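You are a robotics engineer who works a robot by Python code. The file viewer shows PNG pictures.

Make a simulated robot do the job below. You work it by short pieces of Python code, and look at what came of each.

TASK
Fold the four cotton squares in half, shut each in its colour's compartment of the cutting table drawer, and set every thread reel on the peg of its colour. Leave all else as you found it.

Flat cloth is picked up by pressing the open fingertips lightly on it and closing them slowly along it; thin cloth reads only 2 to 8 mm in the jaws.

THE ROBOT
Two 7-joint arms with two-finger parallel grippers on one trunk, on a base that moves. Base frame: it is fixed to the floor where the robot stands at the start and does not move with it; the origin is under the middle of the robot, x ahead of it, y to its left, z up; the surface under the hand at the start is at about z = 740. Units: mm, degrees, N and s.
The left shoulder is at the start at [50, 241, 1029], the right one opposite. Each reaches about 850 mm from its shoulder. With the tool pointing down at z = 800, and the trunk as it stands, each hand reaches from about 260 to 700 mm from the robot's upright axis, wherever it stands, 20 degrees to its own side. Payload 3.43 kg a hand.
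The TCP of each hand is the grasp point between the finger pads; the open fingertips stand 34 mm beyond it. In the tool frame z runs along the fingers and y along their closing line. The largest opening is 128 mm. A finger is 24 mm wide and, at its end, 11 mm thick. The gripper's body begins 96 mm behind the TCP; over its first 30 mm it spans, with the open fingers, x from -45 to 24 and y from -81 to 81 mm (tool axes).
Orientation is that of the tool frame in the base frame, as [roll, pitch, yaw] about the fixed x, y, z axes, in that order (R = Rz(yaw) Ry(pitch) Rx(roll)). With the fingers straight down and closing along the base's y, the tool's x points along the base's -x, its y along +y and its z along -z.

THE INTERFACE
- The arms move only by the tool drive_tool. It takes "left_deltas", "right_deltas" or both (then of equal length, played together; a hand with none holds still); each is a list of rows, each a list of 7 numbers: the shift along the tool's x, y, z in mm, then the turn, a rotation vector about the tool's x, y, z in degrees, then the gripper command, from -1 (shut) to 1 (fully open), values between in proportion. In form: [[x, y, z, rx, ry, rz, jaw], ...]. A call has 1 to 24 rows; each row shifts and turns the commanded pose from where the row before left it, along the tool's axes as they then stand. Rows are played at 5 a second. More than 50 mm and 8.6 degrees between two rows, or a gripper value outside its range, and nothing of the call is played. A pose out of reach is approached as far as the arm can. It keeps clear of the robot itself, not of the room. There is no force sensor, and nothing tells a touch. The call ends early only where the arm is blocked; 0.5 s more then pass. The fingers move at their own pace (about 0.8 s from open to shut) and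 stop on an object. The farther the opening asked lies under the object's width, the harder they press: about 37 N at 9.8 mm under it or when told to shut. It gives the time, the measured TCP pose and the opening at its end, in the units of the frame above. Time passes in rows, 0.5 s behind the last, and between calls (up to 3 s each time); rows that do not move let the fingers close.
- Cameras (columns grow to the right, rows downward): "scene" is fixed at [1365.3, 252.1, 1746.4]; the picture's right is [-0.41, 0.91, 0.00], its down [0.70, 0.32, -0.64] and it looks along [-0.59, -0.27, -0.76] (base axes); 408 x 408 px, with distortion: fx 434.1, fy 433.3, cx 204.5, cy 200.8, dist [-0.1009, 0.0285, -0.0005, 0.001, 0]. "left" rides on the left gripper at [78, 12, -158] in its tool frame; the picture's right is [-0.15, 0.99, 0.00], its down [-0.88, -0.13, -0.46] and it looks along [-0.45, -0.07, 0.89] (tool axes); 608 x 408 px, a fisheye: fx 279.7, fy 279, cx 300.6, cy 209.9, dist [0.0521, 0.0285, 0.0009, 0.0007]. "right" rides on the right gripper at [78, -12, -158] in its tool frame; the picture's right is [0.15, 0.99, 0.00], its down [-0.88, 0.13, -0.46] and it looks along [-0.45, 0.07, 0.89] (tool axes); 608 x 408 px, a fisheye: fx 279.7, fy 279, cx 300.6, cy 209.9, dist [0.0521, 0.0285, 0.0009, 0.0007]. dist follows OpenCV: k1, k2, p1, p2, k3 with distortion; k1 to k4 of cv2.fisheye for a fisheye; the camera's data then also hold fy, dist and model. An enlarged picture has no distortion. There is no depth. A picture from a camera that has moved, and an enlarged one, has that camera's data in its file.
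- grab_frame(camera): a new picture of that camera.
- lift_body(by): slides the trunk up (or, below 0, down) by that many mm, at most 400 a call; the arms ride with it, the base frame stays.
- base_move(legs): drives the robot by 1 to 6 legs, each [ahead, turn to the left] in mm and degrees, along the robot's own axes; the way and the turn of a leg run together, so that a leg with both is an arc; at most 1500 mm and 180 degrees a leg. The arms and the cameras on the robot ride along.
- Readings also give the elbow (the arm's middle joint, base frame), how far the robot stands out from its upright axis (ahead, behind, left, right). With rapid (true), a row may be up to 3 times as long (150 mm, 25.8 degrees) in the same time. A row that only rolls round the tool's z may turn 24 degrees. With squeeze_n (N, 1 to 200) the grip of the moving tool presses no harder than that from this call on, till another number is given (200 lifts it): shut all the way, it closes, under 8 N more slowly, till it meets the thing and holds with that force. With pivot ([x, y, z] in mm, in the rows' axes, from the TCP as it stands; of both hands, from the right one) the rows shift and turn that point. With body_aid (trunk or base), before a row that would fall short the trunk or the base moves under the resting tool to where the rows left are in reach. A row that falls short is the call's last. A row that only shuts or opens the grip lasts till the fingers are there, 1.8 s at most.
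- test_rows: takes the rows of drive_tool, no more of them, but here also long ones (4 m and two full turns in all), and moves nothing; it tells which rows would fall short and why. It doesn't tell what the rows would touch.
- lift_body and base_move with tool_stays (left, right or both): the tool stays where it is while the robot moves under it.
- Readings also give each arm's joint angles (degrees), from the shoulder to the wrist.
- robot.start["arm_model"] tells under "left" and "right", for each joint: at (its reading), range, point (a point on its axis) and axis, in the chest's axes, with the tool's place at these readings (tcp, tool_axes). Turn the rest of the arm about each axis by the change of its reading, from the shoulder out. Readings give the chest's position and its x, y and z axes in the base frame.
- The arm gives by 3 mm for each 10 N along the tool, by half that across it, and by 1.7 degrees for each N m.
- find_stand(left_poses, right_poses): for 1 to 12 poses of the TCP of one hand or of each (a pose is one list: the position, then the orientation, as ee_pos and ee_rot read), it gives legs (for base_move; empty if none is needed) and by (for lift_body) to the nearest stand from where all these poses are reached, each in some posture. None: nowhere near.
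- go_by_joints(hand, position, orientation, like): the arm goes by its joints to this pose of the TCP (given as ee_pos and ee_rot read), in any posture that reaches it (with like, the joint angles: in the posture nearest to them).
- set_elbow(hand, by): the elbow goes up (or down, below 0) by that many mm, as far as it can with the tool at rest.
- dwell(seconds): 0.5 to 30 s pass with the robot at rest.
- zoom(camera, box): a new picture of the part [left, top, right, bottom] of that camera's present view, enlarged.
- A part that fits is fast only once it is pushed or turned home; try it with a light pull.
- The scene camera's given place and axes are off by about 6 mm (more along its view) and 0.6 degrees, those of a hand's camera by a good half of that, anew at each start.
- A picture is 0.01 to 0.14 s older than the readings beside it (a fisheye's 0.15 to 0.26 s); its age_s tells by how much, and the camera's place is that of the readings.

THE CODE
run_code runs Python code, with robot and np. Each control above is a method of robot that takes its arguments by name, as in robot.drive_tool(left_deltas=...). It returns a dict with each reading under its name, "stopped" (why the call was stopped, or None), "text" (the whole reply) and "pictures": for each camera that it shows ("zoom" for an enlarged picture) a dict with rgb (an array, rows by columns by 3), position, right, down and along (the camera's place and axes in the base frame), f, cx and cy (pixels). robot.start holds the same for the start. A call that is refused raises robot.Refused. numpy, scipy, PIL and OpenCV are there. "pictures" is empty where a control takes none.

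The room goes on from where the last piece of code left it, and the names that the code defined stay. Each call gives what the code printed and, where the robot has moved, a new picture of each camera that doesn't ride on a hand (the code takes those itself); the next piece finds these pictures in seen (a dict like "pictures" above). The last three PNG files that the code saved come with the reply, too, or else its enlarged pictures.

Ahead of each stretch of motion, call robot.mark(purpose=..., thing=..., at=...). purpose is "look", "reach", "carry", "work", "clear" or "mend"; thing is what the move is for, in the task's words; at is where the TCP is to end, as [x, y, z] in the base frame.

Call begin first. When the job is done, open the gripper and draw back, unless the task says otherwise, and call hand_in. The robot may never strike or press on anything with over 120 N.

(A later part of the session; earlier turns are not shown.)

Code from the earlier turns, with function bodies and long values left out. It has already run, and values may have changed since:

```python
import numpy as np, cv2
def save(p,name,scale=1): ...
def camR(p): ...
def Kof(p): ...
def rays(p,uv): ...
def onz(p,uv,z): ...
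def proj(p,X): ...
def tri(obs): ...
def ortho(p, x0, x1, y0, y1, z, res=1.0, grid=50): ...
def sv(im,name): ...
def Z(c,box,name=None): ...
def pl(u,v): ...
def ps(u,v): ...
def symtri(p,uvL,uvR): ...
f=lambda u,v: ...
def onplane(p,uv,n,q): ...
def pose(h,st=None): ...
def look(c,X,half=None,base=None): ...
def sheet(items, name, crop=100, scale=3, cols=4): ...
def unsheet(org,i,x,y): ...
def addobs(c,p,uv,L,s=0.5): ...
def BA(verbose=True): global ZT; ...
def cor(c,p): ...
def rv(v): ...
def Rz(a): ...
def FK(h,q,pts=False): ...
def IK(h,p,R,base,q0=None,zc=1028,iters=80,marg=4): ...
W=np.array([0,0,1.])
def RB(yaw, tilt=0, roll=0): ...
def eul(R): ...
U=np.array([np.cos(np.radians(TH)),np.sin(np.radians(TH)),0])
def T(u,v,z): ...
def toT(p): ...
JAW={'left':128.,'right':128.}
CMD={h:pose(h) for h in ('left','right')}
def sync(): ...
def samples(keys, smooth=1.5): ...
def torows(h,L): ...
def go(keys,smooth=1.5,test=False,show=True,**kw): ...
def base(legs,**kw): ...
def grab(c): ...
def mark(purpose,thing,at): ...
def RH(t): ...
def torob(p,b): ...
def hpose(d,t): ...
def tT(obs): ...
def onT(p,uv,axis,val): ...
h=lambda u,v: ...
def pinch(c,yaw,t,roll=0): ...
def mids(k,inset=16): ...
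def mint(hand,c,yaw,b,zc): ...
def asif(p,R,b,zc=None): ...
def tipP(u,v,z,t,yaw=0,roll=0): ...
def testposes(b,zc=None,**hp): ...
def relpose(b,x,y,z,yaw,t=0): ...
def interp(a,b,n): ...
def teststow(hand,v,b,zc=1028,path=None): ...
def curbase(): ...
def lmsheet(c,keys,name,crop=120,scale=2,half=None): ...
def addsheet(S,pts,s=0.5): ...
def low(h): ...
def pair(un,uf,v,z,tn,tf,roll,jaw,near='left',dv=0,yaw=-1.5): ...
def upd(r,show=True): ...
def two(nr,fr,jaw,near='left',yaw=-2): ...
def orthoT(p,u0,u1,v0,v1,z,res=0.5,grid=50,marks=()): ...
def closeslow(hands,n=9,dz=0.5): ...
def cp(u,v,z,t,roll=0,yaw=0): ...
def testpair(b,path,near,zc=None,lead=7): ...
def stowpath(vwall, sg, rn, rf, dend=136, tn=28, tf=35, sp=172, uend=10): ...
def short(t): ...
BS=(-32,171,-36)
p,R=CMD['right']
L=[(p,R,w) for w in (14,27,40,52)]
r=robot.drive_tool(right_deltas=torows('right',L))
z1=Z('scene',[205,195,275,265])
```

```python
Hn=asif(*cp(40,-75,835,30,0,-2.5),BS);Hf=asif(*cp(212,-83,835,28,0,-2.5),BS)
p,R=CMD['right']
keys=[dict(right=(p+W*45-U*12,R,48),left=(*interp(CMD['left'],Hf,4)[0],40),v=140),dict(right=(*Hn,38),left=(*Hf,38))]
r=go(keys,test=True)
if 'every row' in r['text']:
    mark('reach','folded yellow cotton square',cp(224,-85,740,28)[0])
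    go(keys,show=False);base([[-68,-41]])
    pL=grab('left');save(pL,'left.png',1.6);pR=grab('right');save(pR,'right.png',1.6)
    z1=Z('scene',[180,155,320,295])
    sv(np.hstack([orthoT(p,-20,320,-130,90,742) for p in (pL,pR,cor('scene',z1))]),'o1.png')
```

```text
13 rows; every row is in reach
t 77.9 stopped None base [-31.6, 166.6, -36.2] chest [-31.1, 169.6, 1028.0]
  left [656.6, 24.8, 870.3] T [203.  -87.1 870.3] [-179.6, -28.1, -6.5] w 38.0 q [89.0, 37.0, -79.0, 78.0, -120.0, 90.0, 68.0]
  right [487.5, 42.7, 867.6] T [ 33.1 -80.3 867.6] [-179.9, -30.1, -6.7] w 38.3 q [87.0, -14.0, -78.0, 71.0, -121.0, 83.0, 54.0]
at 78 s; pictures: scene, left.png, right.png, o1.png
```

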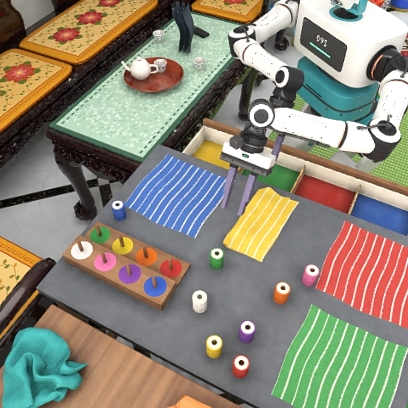

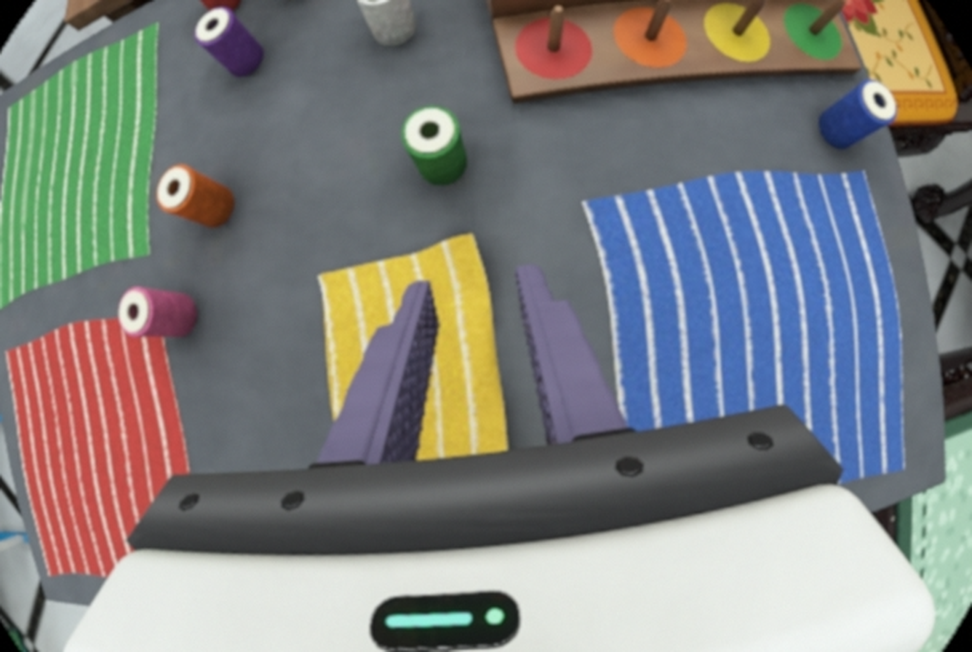

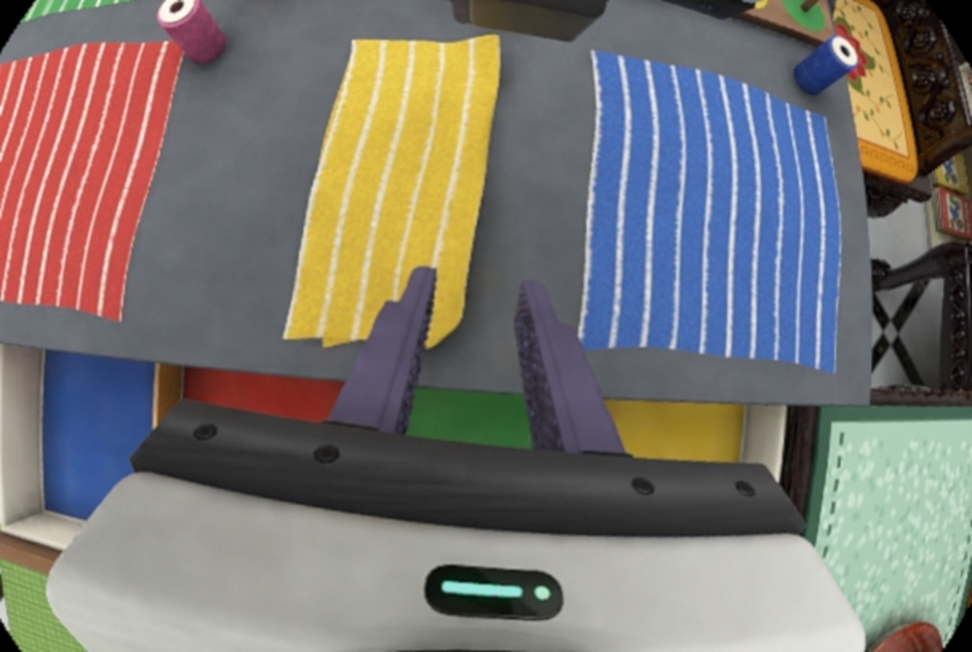

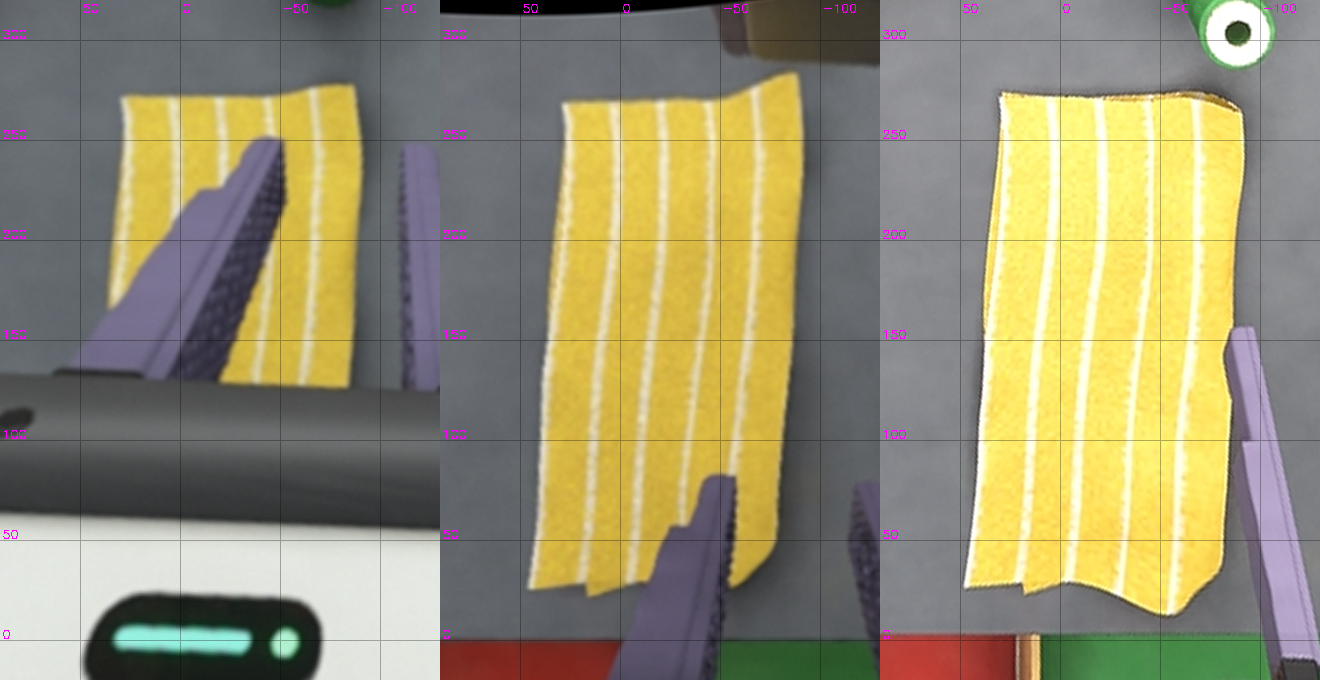

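```python
for v in (-45,-30,-15,0,15):
    for tn,tf in ((30,28),(38,34)):
        k=[dict(right=(*cp(55,-55,745,tn,0,-2.5),38),left=(*cp(227,-65,745,tf,0,-2.5),38)),dict(right=(*cp(55,v,740,tn,0,-2.5),38),left=(*cp(227,v-10,740,tf,0,-2.5),38))]
        print(v,tn,end=' ');go(k,test=True)
za=Z('right',[160,150,320,250],'za.png');zb=Z('scene',[248,170,308,230]);save(zb,'zb.png',2)
```

```text
-45 30 5 rows; right hand would fall short: row 3, 4, 5 (row 3: the arm would meet the robot's body; short by 4.0 mm and 0.0 degrees; no clear posture reaches the last pose from here; it does with the tool turned by [13.0, -1.0, 7.0] degrees about the base axes; with body_aid the robot looks for a place from which the rows are in reach)
-45 38 5 rows; every row is in reach
-30 30 5 rows; right hand would fall short: row 3, 4, 5 (row 3: the arm would meet the robot's body; short by 11.0 mm and 0.0 degrees; no clear posture reaches the last pose from here; it does with the tool turned by [13.0, -1.0, 7.0] degrees about the base axes; with body_aid the robot looks for a place from which the rows are in reach)
-30 38 5 rows; right hand would fall short: row 5 (row 5: the arm would meet the robot's body; short by 11.0 mm and 0.0 degrees; no clear posture reaches the last pose from here; it does with the tool turned by [12.0, -1.0, 9.0] degrees about the base axes; with body_aid the robot looks for a place from which the rows are in reach)
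-15 30 5 rows; right hand would fall short: row 3, 4, 5 (row 3: the arm would meet the robot's body; short by 24.0 mm and 0.0 degrees; no clear posture reaches the last pose from here; it does with the tool turned by [13.0, -1.0, 7.0] degrees about the base axes; with body_aid the robot looks for a place from which the rows are in reach)
-15 38 5 rows; right hand would fall short: row 4, 5 (row 4: the arm would meet the robot's body; short by 16.0 mm and 1.0 degrees; no clear posture reaches the last pose from here; it does with the tool turned by [12.0, -1.0, 9.0] degrees about the base axes; with body_aid the robot looks for a place from which the rows are in reach)
0 30 6 rows; right hand would fall short: row 3, 4, 5, 6 (row 3: the arm would meet the robot's body; short by 11.0 mm and 0.0 degrees; no clear posture reaches the last pose from here; it does with the tool turned by [8.0, -12.0, 5.0] degrees about the base axes; with body_aid the robot looks for a place from which the rows are in reach)
0 38 6 rows; right hand would fall short: row 4, 5, 6 (row 4: the arm would meet the robot's body; short by 3.0 mm and 0.0 degrees; no clear posture reaches the last pose from here; it does with the tool turned by [12.0, -1.0, 9.0] degrees about the base axes; with body_aid the robot looks for a place from which the rows are in reach)
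15 30 6 rows; right hand would fall short: row 3, 4, 5, 6 (row 3: the arm would meet the robot's body; short by 19.0 mm and 0.0 degrees; no clear posture reaches the last pose from here; it does with the tool turned by [26.0, -3.0, 15.0] degrees about the base axes; with body_aid the robot looks for a place from which the rows are in reach)
15 38 6 rows; right hand would fall short: row 4, 5, 6 (row 4: the arm would meet the robot's body; short by 15.0 mm and 1.0 degrees; no clear posture reaches the last pose from here; it does with the tool turned by [7.0, -11.0, 7.0] degrees about the base axes; with body_aid the robot looks for a place from which the rows are in reach)
at 78 s; pictures: scene, za.png, zb.png
```

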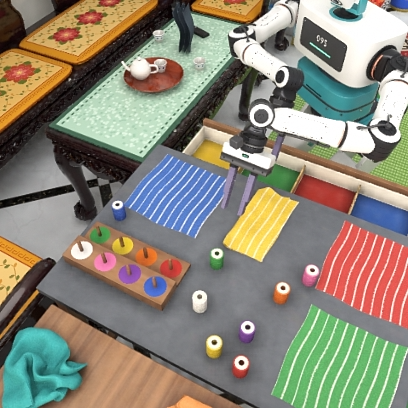

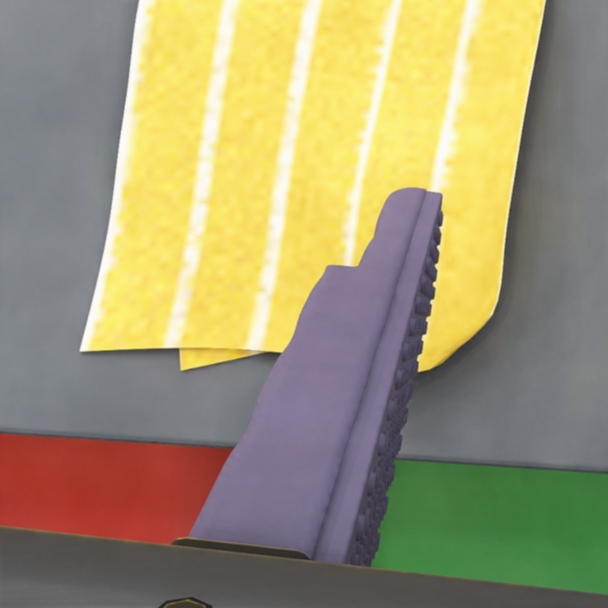

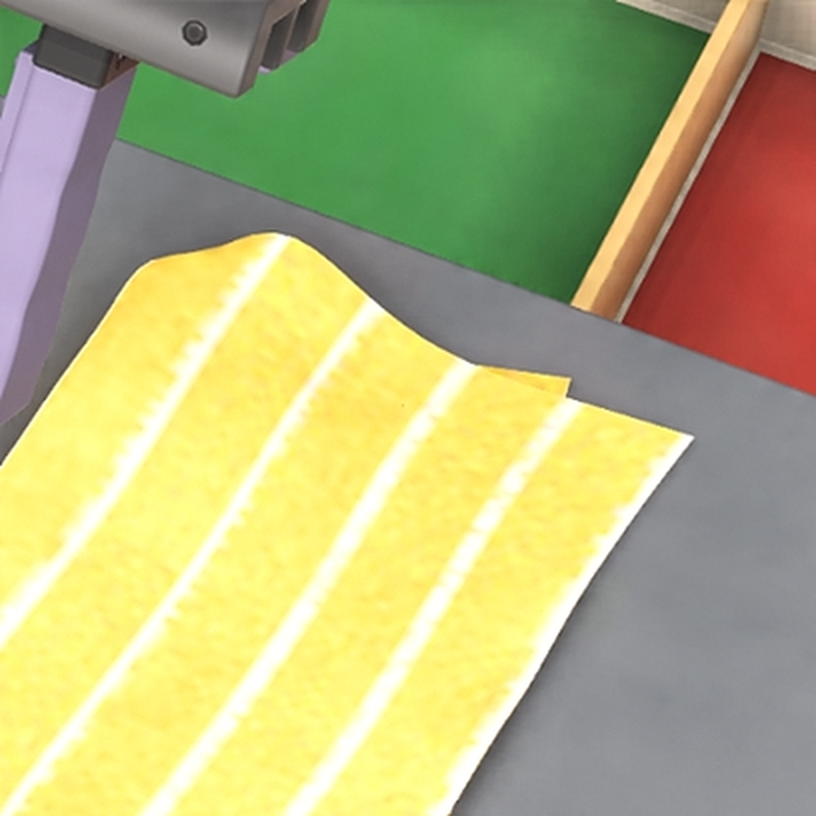

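```python
for b in ((-31,170,-28),(-31,170,-31),(-10,158,-30),(0,152,-30)):
    print(b,'pick',short(testpair(b,[((55,-55,780,32,0),(227,-65,780,30,0)),((55,-25,740,32,0),(227,-35,740,30,0)),((20,-90,870,30,0),(192,-100,870,28,0))],'right')),'| stow',short(testpair(b,stowpath(-198,-1,8,-9),'right')))
for yw in (0,8,12):
    k=[dict(right=(*cp(55,-55,745,36,0,yw),38),left=(*cp(227,-65,745,33,0,-2.5),38)),dict(right=(*cp(55,-25,740,36,0,yw),38),left=(*cp(227,-35,740,33,0,-2.5),38))]
    print(yw,end=' ');go(k,test=True)
```

```text
(-31, 170, -28) pick ok | stow left : row 24 (row 24: the arm would meet the robot's body
(-31, 170, -31) pick ok | stow ok
(-10, 158, -30) pick ok | stow right : row 10, 11, 12 (row 10: joint 4 at its end (1 is at the shoulder)
(0, 152, -30) pick ok | stow right : row 9, 10, 11, 12, 13, 14 (row 9: joint 4 at its end (1 is at the shoulder)
0 5 rows; right hand would fall short: row 4, 5 (row 4: the arm would meet the robot's body; short by 6.0 mm and 0.0 degrees; no clear posture reaches the last pose from here; it does with the tool turned by [12.0, -1.0, 9.0] degrees about the base axes; with body_aid the robot looks for a place from which the rows are in reach)
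8 5 rows; every row is in reach
12 5 rows; every row is in reach
at 78 s; pictures: scene
```

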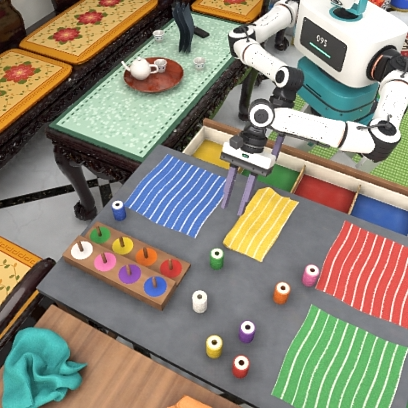

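```python
def NF(nr,fr,jaw,near='right'):
    far='left' if near=='right' else 'right'
    return {near:(*cp(*nr),jaw),far:(*cp(*fr),jaw)}
keys=[dict(**NF((56,-78,762,35,0,2),(226,-90,762,32,0,-2.5),42),v=130),dict(**NF((56,-78,740.5,35,0,2),(226,-90,740.5,32,0,-2.5),42),v=40),
      dict(**NF((56,-78,740.5,35,0,2),(226,-90,740.5,32,0,-2.5),42),t=0.3),
      dict(**NF((56,-51,740.5,35,0,2),(226,-63,740.5,32,0,-2.5),96),t=1.4),dict(**NF((56,-51,740.5,35,0,2),(226,-63,740.5,32,0,-2.5),96),t=0.3),
      dict(**NF((56,-50,765,35,0,3),(226,-62,765,32,0,-2.5),96),v=80),dict(**NF((54,-28,772,36,0,6),(224,-38,772,33,0,-2.5),38),v=80)]
r=go(keys,test=True,smooth=1)
if 'every row' in r['text']:
    mark('mend','folded yellow cotton square',keys[-1]['left'][0])
    go(keys,smooth=1)
    pL=grab('left');save(pL,'left.png',1.6);pR=grab('right');save(pR,'right.png',1.6)
    z1=Z('scene',[190,165,320,295])
    sv(np.hstack([orthoT(p,-20,320,-110,130,743) for p in (pL,pR,cor('scene',z1))]),'o1.png')
```

```text
20 rows; every row is in reach
t 82.5 stopped None base [-31.6, 166.6, -36.3] chest [-31.1, 169.6, 1028.0]
  left [672.4, 73.1, 806.4] T [215.6 -37.9 806.4] [179.9, -32.9, -6.4] w 38.4 q [81.0, 47.0, -81.0, 88.0, -127.0, 81.0, 72.0]
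  right [501.4, 93.7, 805.5] T [ 43.7 -28.5 805.5] [-179.9, -36.0, 2.0] w 37.6 q [80.0, -17.0, -86.0, 72.0, -129.0, 71.0, 53.0]
  rows 20 err {'left': array([ 0.5, -0.3, -0.4]), 'right': array([ 0.3,  0.6, -0.8])}
at 83 s; pictures: scene, left.png, right.png, o1.png
```

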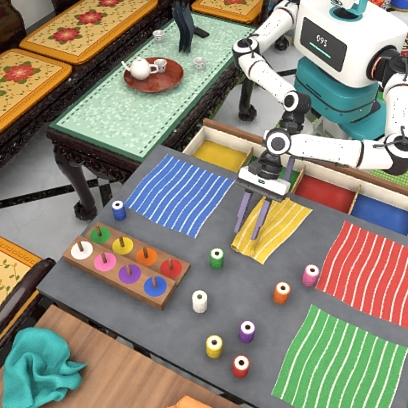

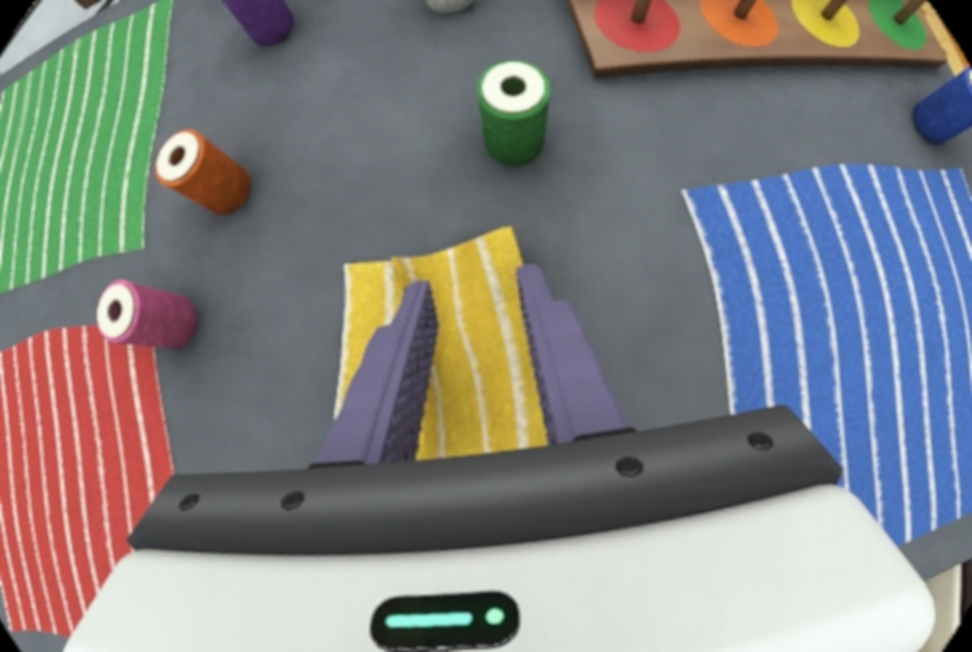

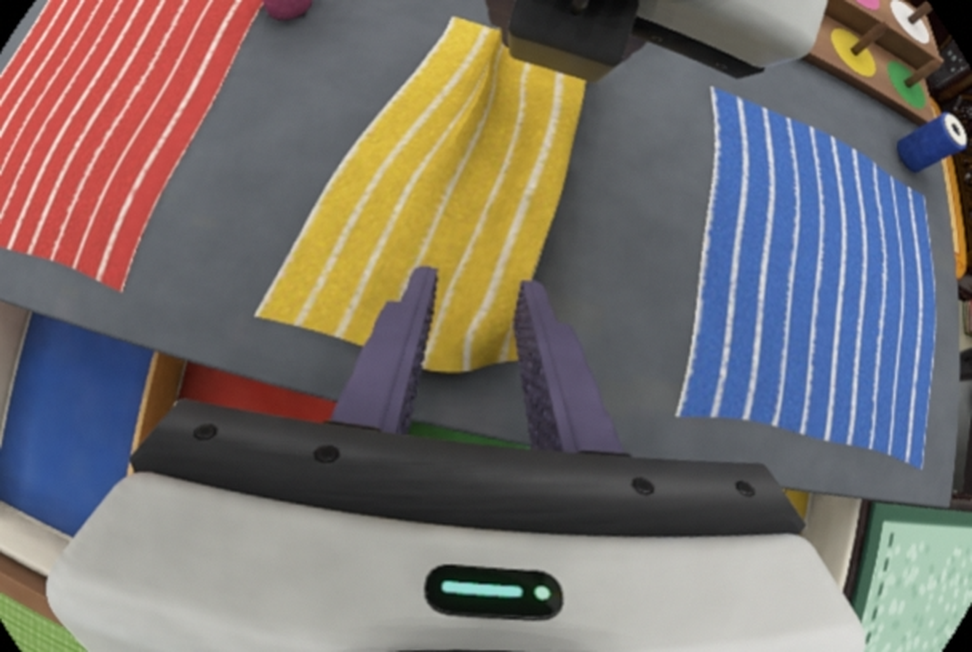

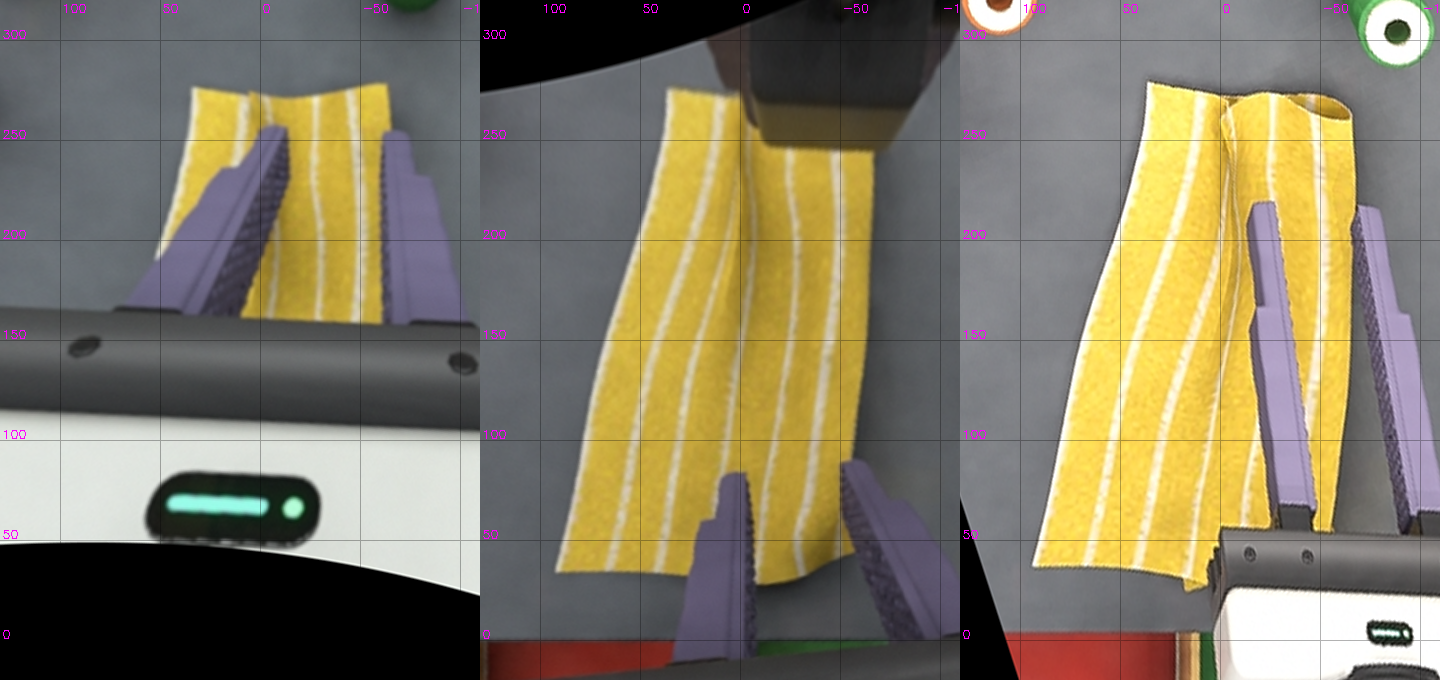

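```python
k1=dict(right=(*cp(58,-27,750,36,0,4),38),left=(*cp(228,-46,750,33,0,-2.5),32),v=80)
k2=dict(right=(*cp(58,-27,739.8,36,0,4),38),left=(*cp(228,-46,739.8,33,0,-2.5),32),v=30)
r=go([k1,k2],test=True)
if 'every row' in r['text']:
    mark('reach','folded yellow cotton square',k2['left'][0])
    go([k1,k2],smooth=1);print(low('left'),low('right'))
    closeslow(['left','right'],5,1.4);print(low('left'),low('right'))
    pL=grab('left');save(pL,'left.png',1.6);pR=grab('right');save(pR,'right.png',1.6)
    z1=Z('scene',[205,175,315,285]);save(z1,'z1.png',2.2)
```

```text
5 rows; right hand would fall short: row 2, 3 (row 2: the arm would meet the robot's body; short by 9.0 mm and 1.0 degrees; no clear posture reaches the last pose from here; it does with the tool turned by [12.0, 0.0, 9.0] degrees about the base axes; with body_aid the robot looks for a place from which the rows are in reach)
at 83 s; pictures: scene
```

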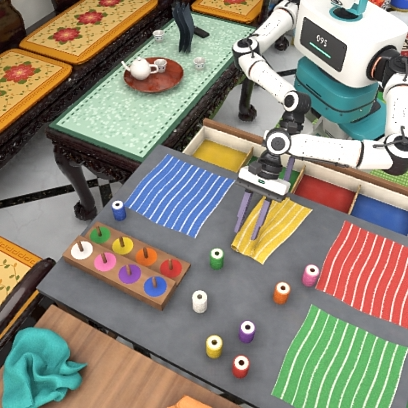

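```python
k1=dict(right=(*cp(58,-28,750,37,0,7),38),left=(*cp(228,-46,750,33,0,-2.5),32),v=80)
k2=dict(right=(*cp(58,-28,739.8,37,0,7),38),left=(*cp(228,-46,739.8,33,0,-2.5),32),v=30)
r=go([k1,k2],test=True,smooth=1)
if 'every row' in r['text']:
    mark('reach','folded yellow cotton square',k2['left'][0])
    go([k1,k2],smooth=1);print(low('left'),low('right'))
    closeslow(['left','right'],5,1.4);print(low('left'),low('right'))
    pL=grab('left');save(pL,'left.png',1.6);pR=grab('right');save(pR,'right.png',1.6)
    z1=Z('scene',[205,175,315,285]);save(z1,'z1.png',2.2)
```

```text
5 rows; every row is in reach
t 83.8 stopped None base [-31.6, 166.6, -36.3] chest [-32.8, 169.2, 1028.4]
  left [676.5, 64.6, 776.7] T [220.3 -46.1 776.7] [-179.9, -33.0, -6.3] w 32.2 q [78.0, 45.0, -82.0, 85.0, -130.0, 78.0, 73.0]
  right [505.9, 92.0, 776.2] T [ 48.3 -29.9 776.2] [-179.8, -37.2, 2.9] w 37.7 q [77.0, -17.0, -88.0, 71.0, -132.0, 67.0, 54.0]
  rows 5 err {'left': array([ 1.1, -0.6,  2.1]), 'right': array([ 1.4, -0.6,  2.3])}
741.9218952176948 742.1652579591766
t 97.7 stopped None base [-31.6, 166.6, -36.3] chest [-32.5, 169.1, 1028.2]
  left [676.7, 64.7, 776.8] T [220.5 -46.  776.8] [-179.7, -32.7, -6.5] w 0.3 q [78.0, 45.0, -82.0, 85.0, -130.0, 78.0, 73.0]
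  right [505.9, 92.2, 775.7] T [ 48.2 -29.7 775.7] [179.4, -37.2, 3.0] w 2.2 q [77.0, -17.0, -89.0, 71.0, -133.0, 67.0, 54.0]
741.9762619259004 741.666577890447
at 98 s; pictures: scene, left.png, right.png, z1.png
```

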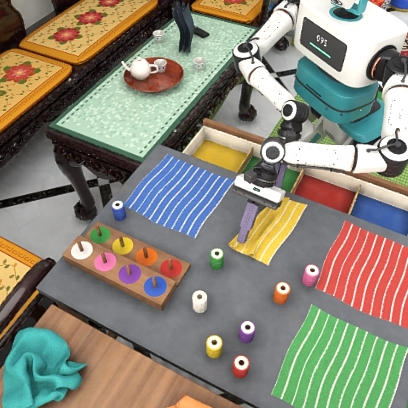

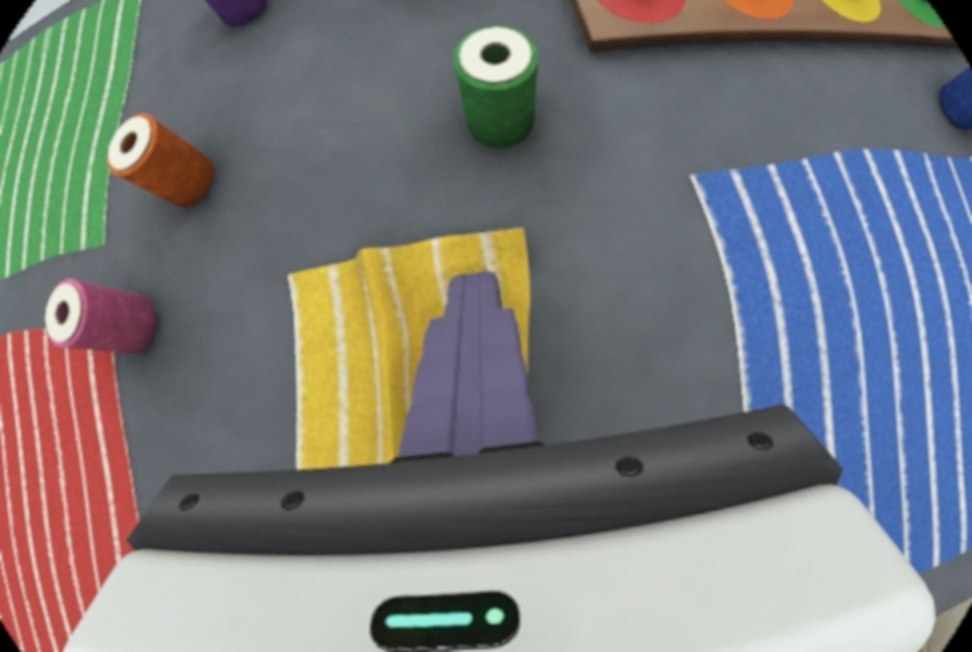

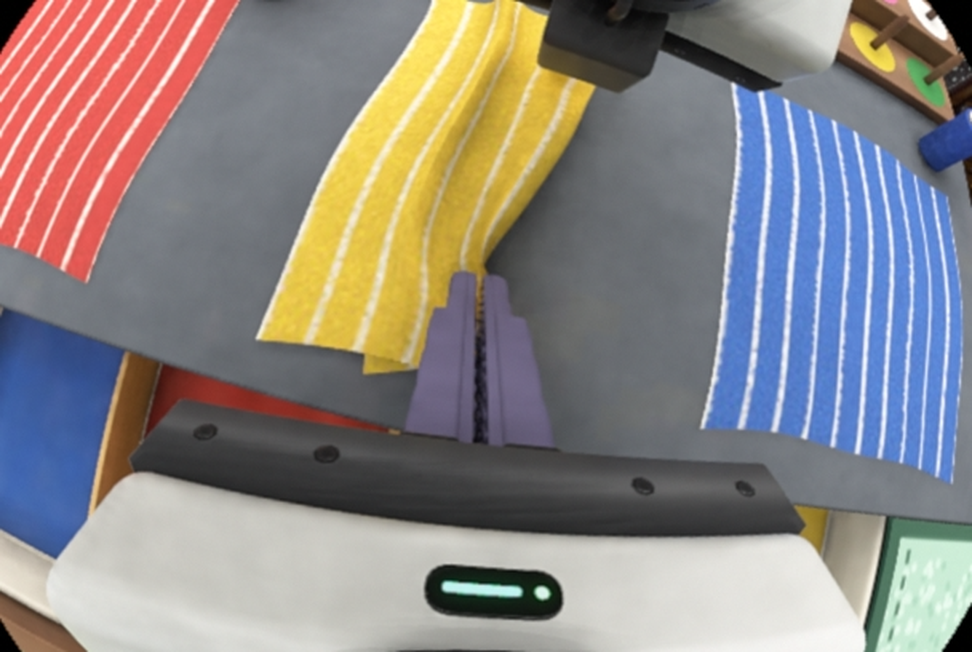

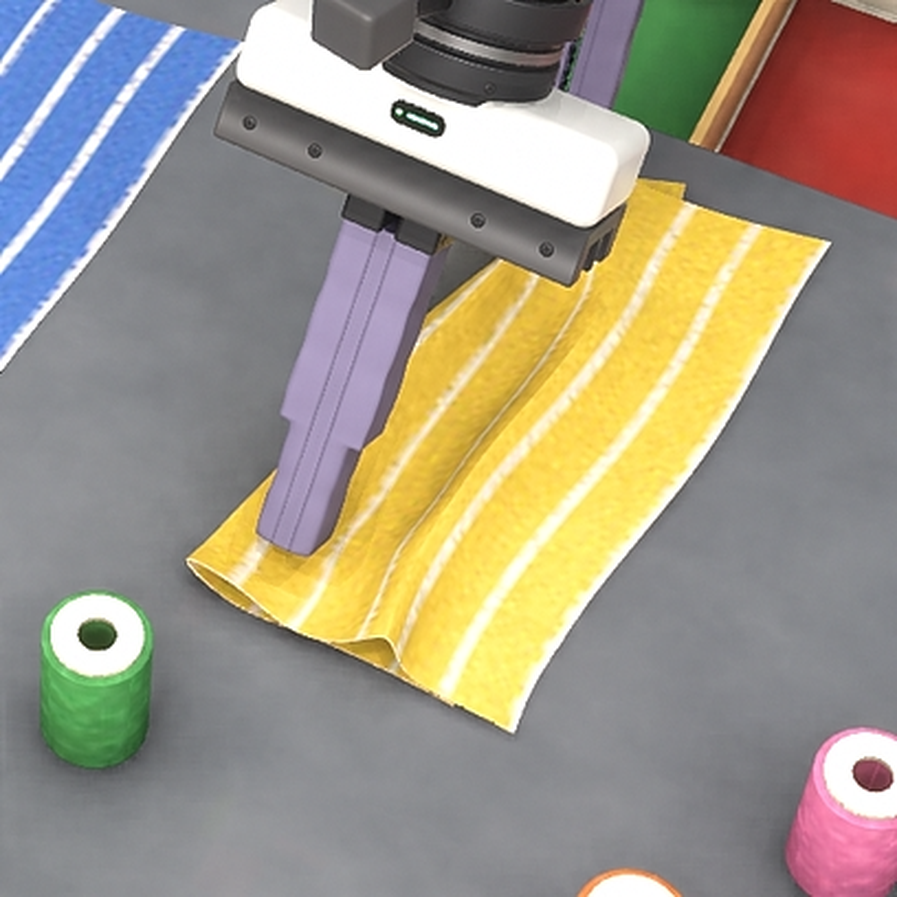

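```python
keys=[dict(left=(*cp(228,-46,739.5,33,0,-2.5),0),t=0.2),dict(left=(*cp(228,-14,739.5,33,0,-2.5),0),v=45),dict(left=(*cp(228,-14,739.5,33,0,-2.5),0),t=0.2),dict(left=(*cp(227,-16,756,33,0,-2.5),4),v=70),dict(left=(*cp(226,-20,764,33,0,-2.5),44),t=0.4)]
r=go(keys,test=True,smooth=1)
if 'every row' in r['text']:
    mark('mend','folded yellow cotton square',keys[-1]['left'][0])
    go(keys,smooth=1)
    pL=grab('left');save(pL,'left.png',1.6);pR=grab('right')
    z1=Z('scene',[205,175,315,285]);save(z1,'z1.png',2.2)
    sv(np.hstack([orthoT(p,-20,320,-110,130,743) for p in (pL,pR,cor('scene',z1))]),'o1.png')
```

```text
10 rows; every row is in reach
t 100.2 stopped None base [-31.6, 166.6, -36.3] chest [-31.9, 169.5, 1027.7]
  left [677.0, 91.9, 797.9] T [219.  -18.9 797.9] [179.8, -33.1, -6.1] w 44.5 q [80.0, 50.0, -82.0, 90.0, -127.0, 80.0, 72.0]
  right [505.8, 92.5, 775.6] T [ 48.1 -29.4 775.6] [179.4, -37.2, 3.1] w 2.2 q [77.0, -17.0, -89.0, 71.0, -133.0, 67.0, 54.0]
  rows 10 err {'left': array([ 1.9,  0.6, -0.9])}
at 100 s; pictures: scene, left.png, z1.png, o1.png
```

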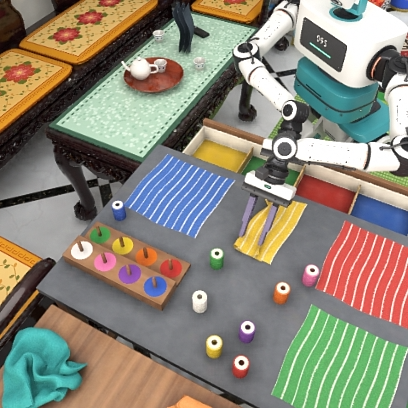

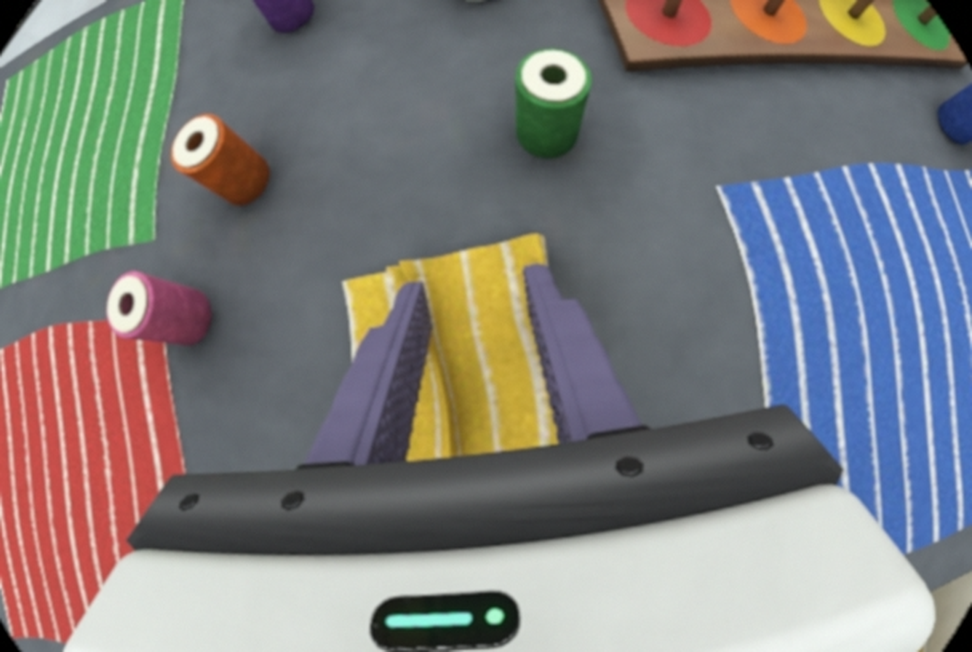

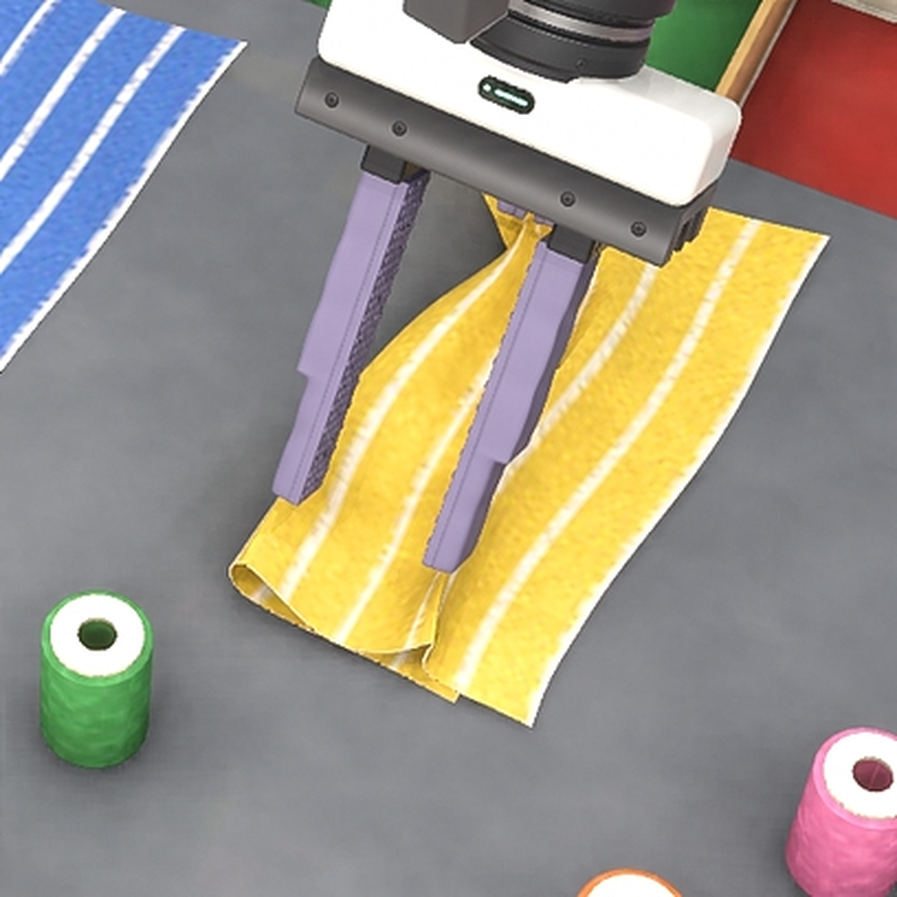

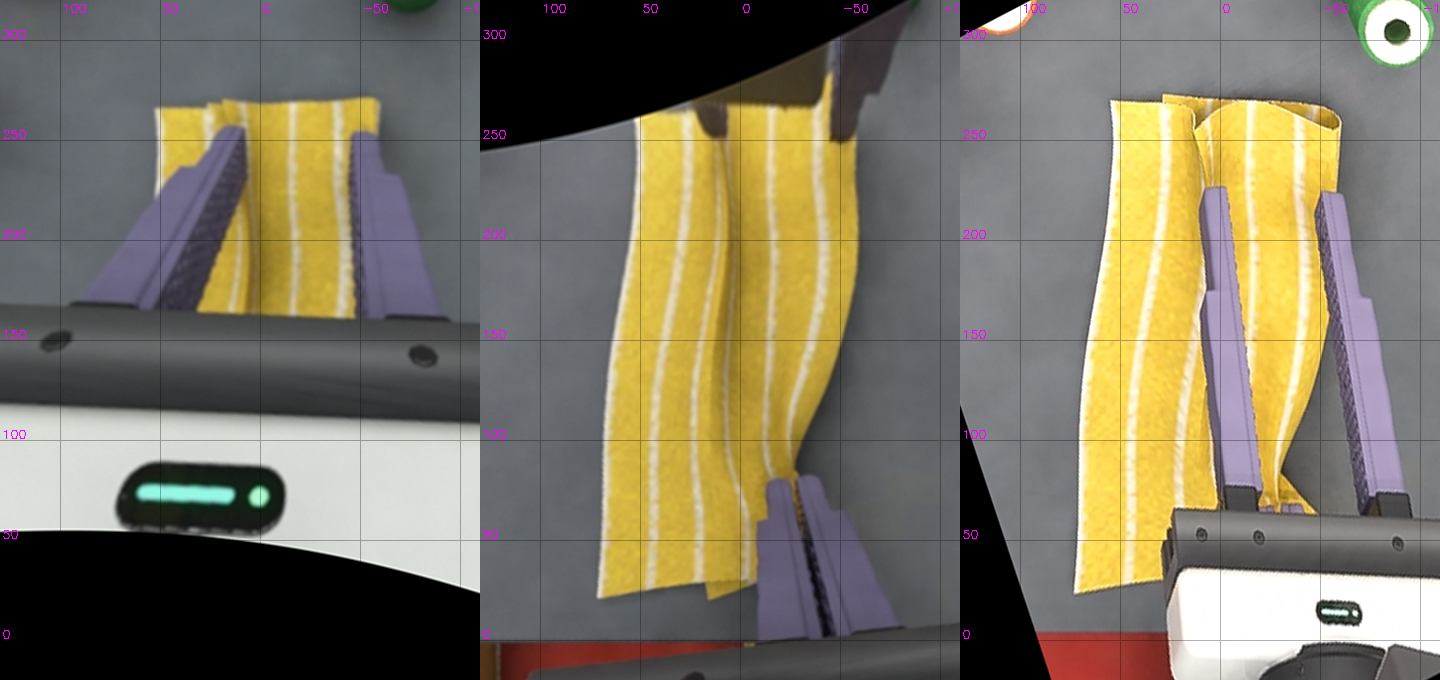

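```python
k1=dict(left=(*cp(225,-35,752,33,0,-2.5),38),v=80);k2=dict(left=(*cp(225,-35,738.3,33,0,-2.5),38),v=30)
mark('mend','folded yellow cotton square',k2['left'][0])
go([k1,k2],smooth=1);print(low('left'))
z1=Z('scene',[215,205,285,275]);save(z1,'z0.png',2)
closeslow(['left'],3,0.0);print(low('left'))
pL=grab('left');save(pL,'left.png',1.6)
z1=Z('scene',[215,205,285,275]);save(z1,'z1.png',2)
```

```text
t 101.5 stopped None base [-31.6, 166.6, -36.3] chest [-32.4, 169.5, 1027.8]
  left [675.1, 75.7, 776.2] T [218.2 -35.1 776.2] [179.8, -33.4, -6.1] w 38.5 q [78.0, 47.0, -83.0, 88.0, -130.0, 78.0, 74.0]
  right [504.9, 92.2, 775.3] T [ 47.2 -29.8 775.3] [179.4, -37.2, 3.1] w 2.2 q [77.0, -17.0, -89.0, 71.0, -133.0, 67.0, 54.0]
  rows 5 err {'left': array([ 2. , -0.7,  3.1])}
741.4848170681486
t 108.5 stopped None base [-31.6, 166.6, -36.3] chest [-32.4, 169.5, 1027.7]
  left [675.2, 75.8, 776.1] T [218.3 -35.  776.1] [179.9, -33.1, -6.4] w 2.3 q [78.0, 47.0, -82.0, 87.0, -129.0, 78.0, 74.0]
  right [504.9, 92.1, 775.3] T [ 47.2 -29.9 775.3] [179.4, -37.2, 3.1] w 2.2 q [77.0, -17.0, -89.0, 71.0, -133.0, 67.0, 54.0]
741.3374344644595
at 108 s; pictures: scene, z0.png, left.png, z1.png
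```

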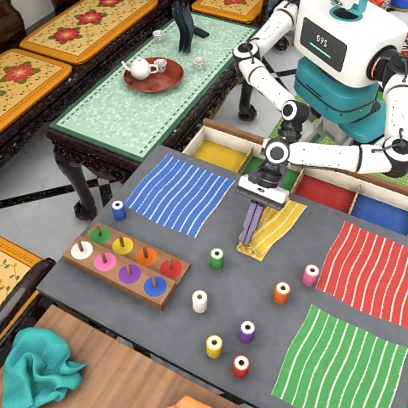

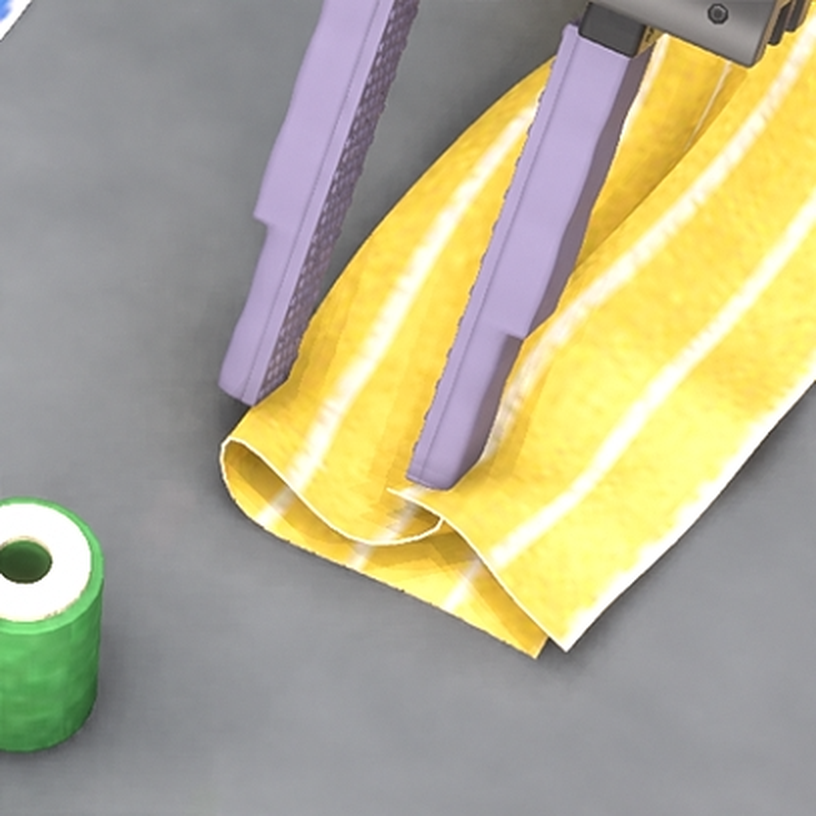

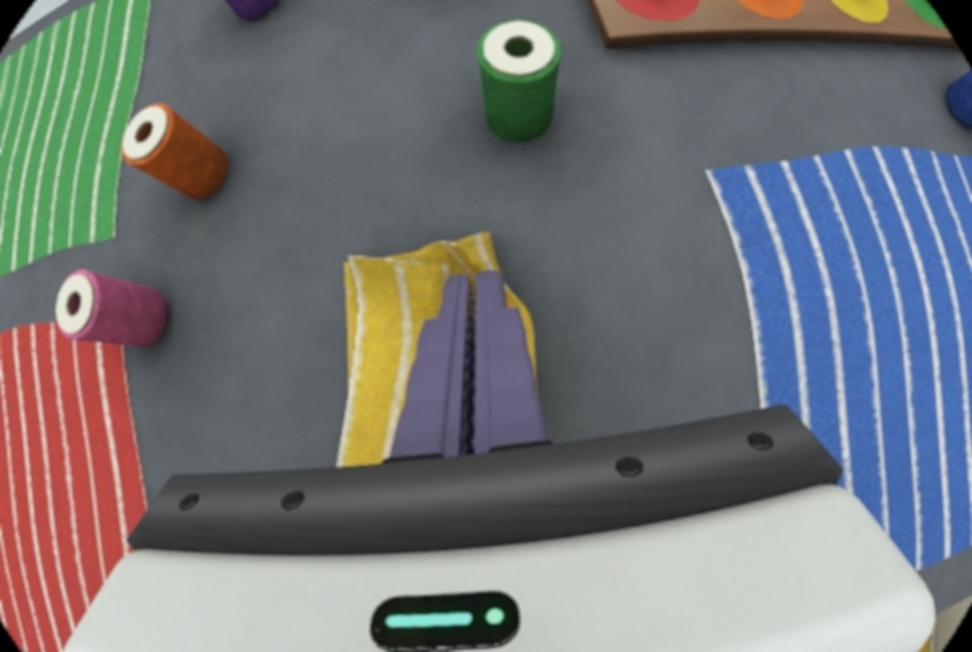

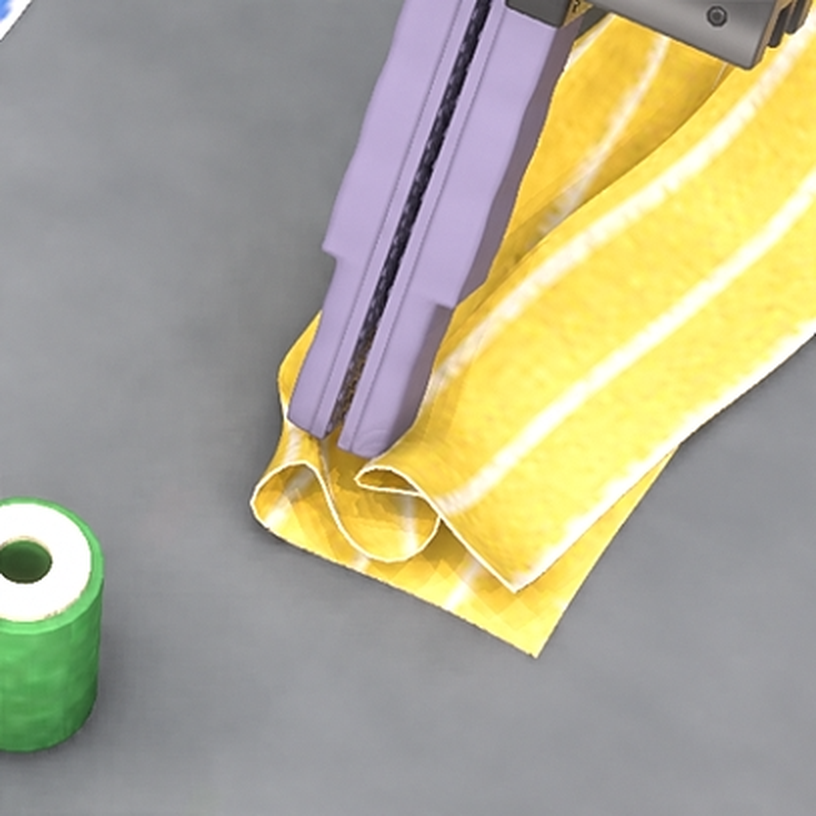

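```python
keys=[dict(**NF((55,-42,800,35,0,5),(223,-47,800,32,0,-2),0),v=100),dict(**NF((30,-75,872,30,1,2),(199,-77,872,27,-1,0),0),v=100),dict(**NF((-60,-110,872,27,3,0),(109,-110,872,26,-3,0),0),v=100)]
r=go(keys,test=True)
if 'every row' in r['text']:
    mark('carry','folded yellow cotton square',keys[-1]['left'][0])
    go(keys)
    pL=grab('left');save(pL,'left.png',1.6);pR=grab('right');save(pR,'right.png',1.6)
    z1=Z('scene',[195,125,305,235]);save(z1,'z1.png',2.2)
```

```text
14 rows; every row is in reach
t 111.7 stopped None base [-31.6, 166.6, -36.3] chest [-31.7, 169.5, 1027.8]
  left [557.6, 9.7, 911.2] T [ 105.2 -108.7  911.2] [176.5, -26.1, -2.3] w 0.0 q [92.0, 37.0, -75.0, 95.0, -114.0, 102.0, 86.0]
  right [386.1, 16.3, 907.9] T [ -66.4 -113.3  907.9] [-176.9, -26.8, -5.5] w 2.0 q [88.0, 1.0, -72.0, 98.0, -112.0, 93.0, 62.0]
  rows 14 err {'left': array([ 0.7, -0.6,  3.6]), 'right': array([-1.3, -1.3,  0.4])}
at 112 s; pictures: scene, left.png, right.png, z1.png
```

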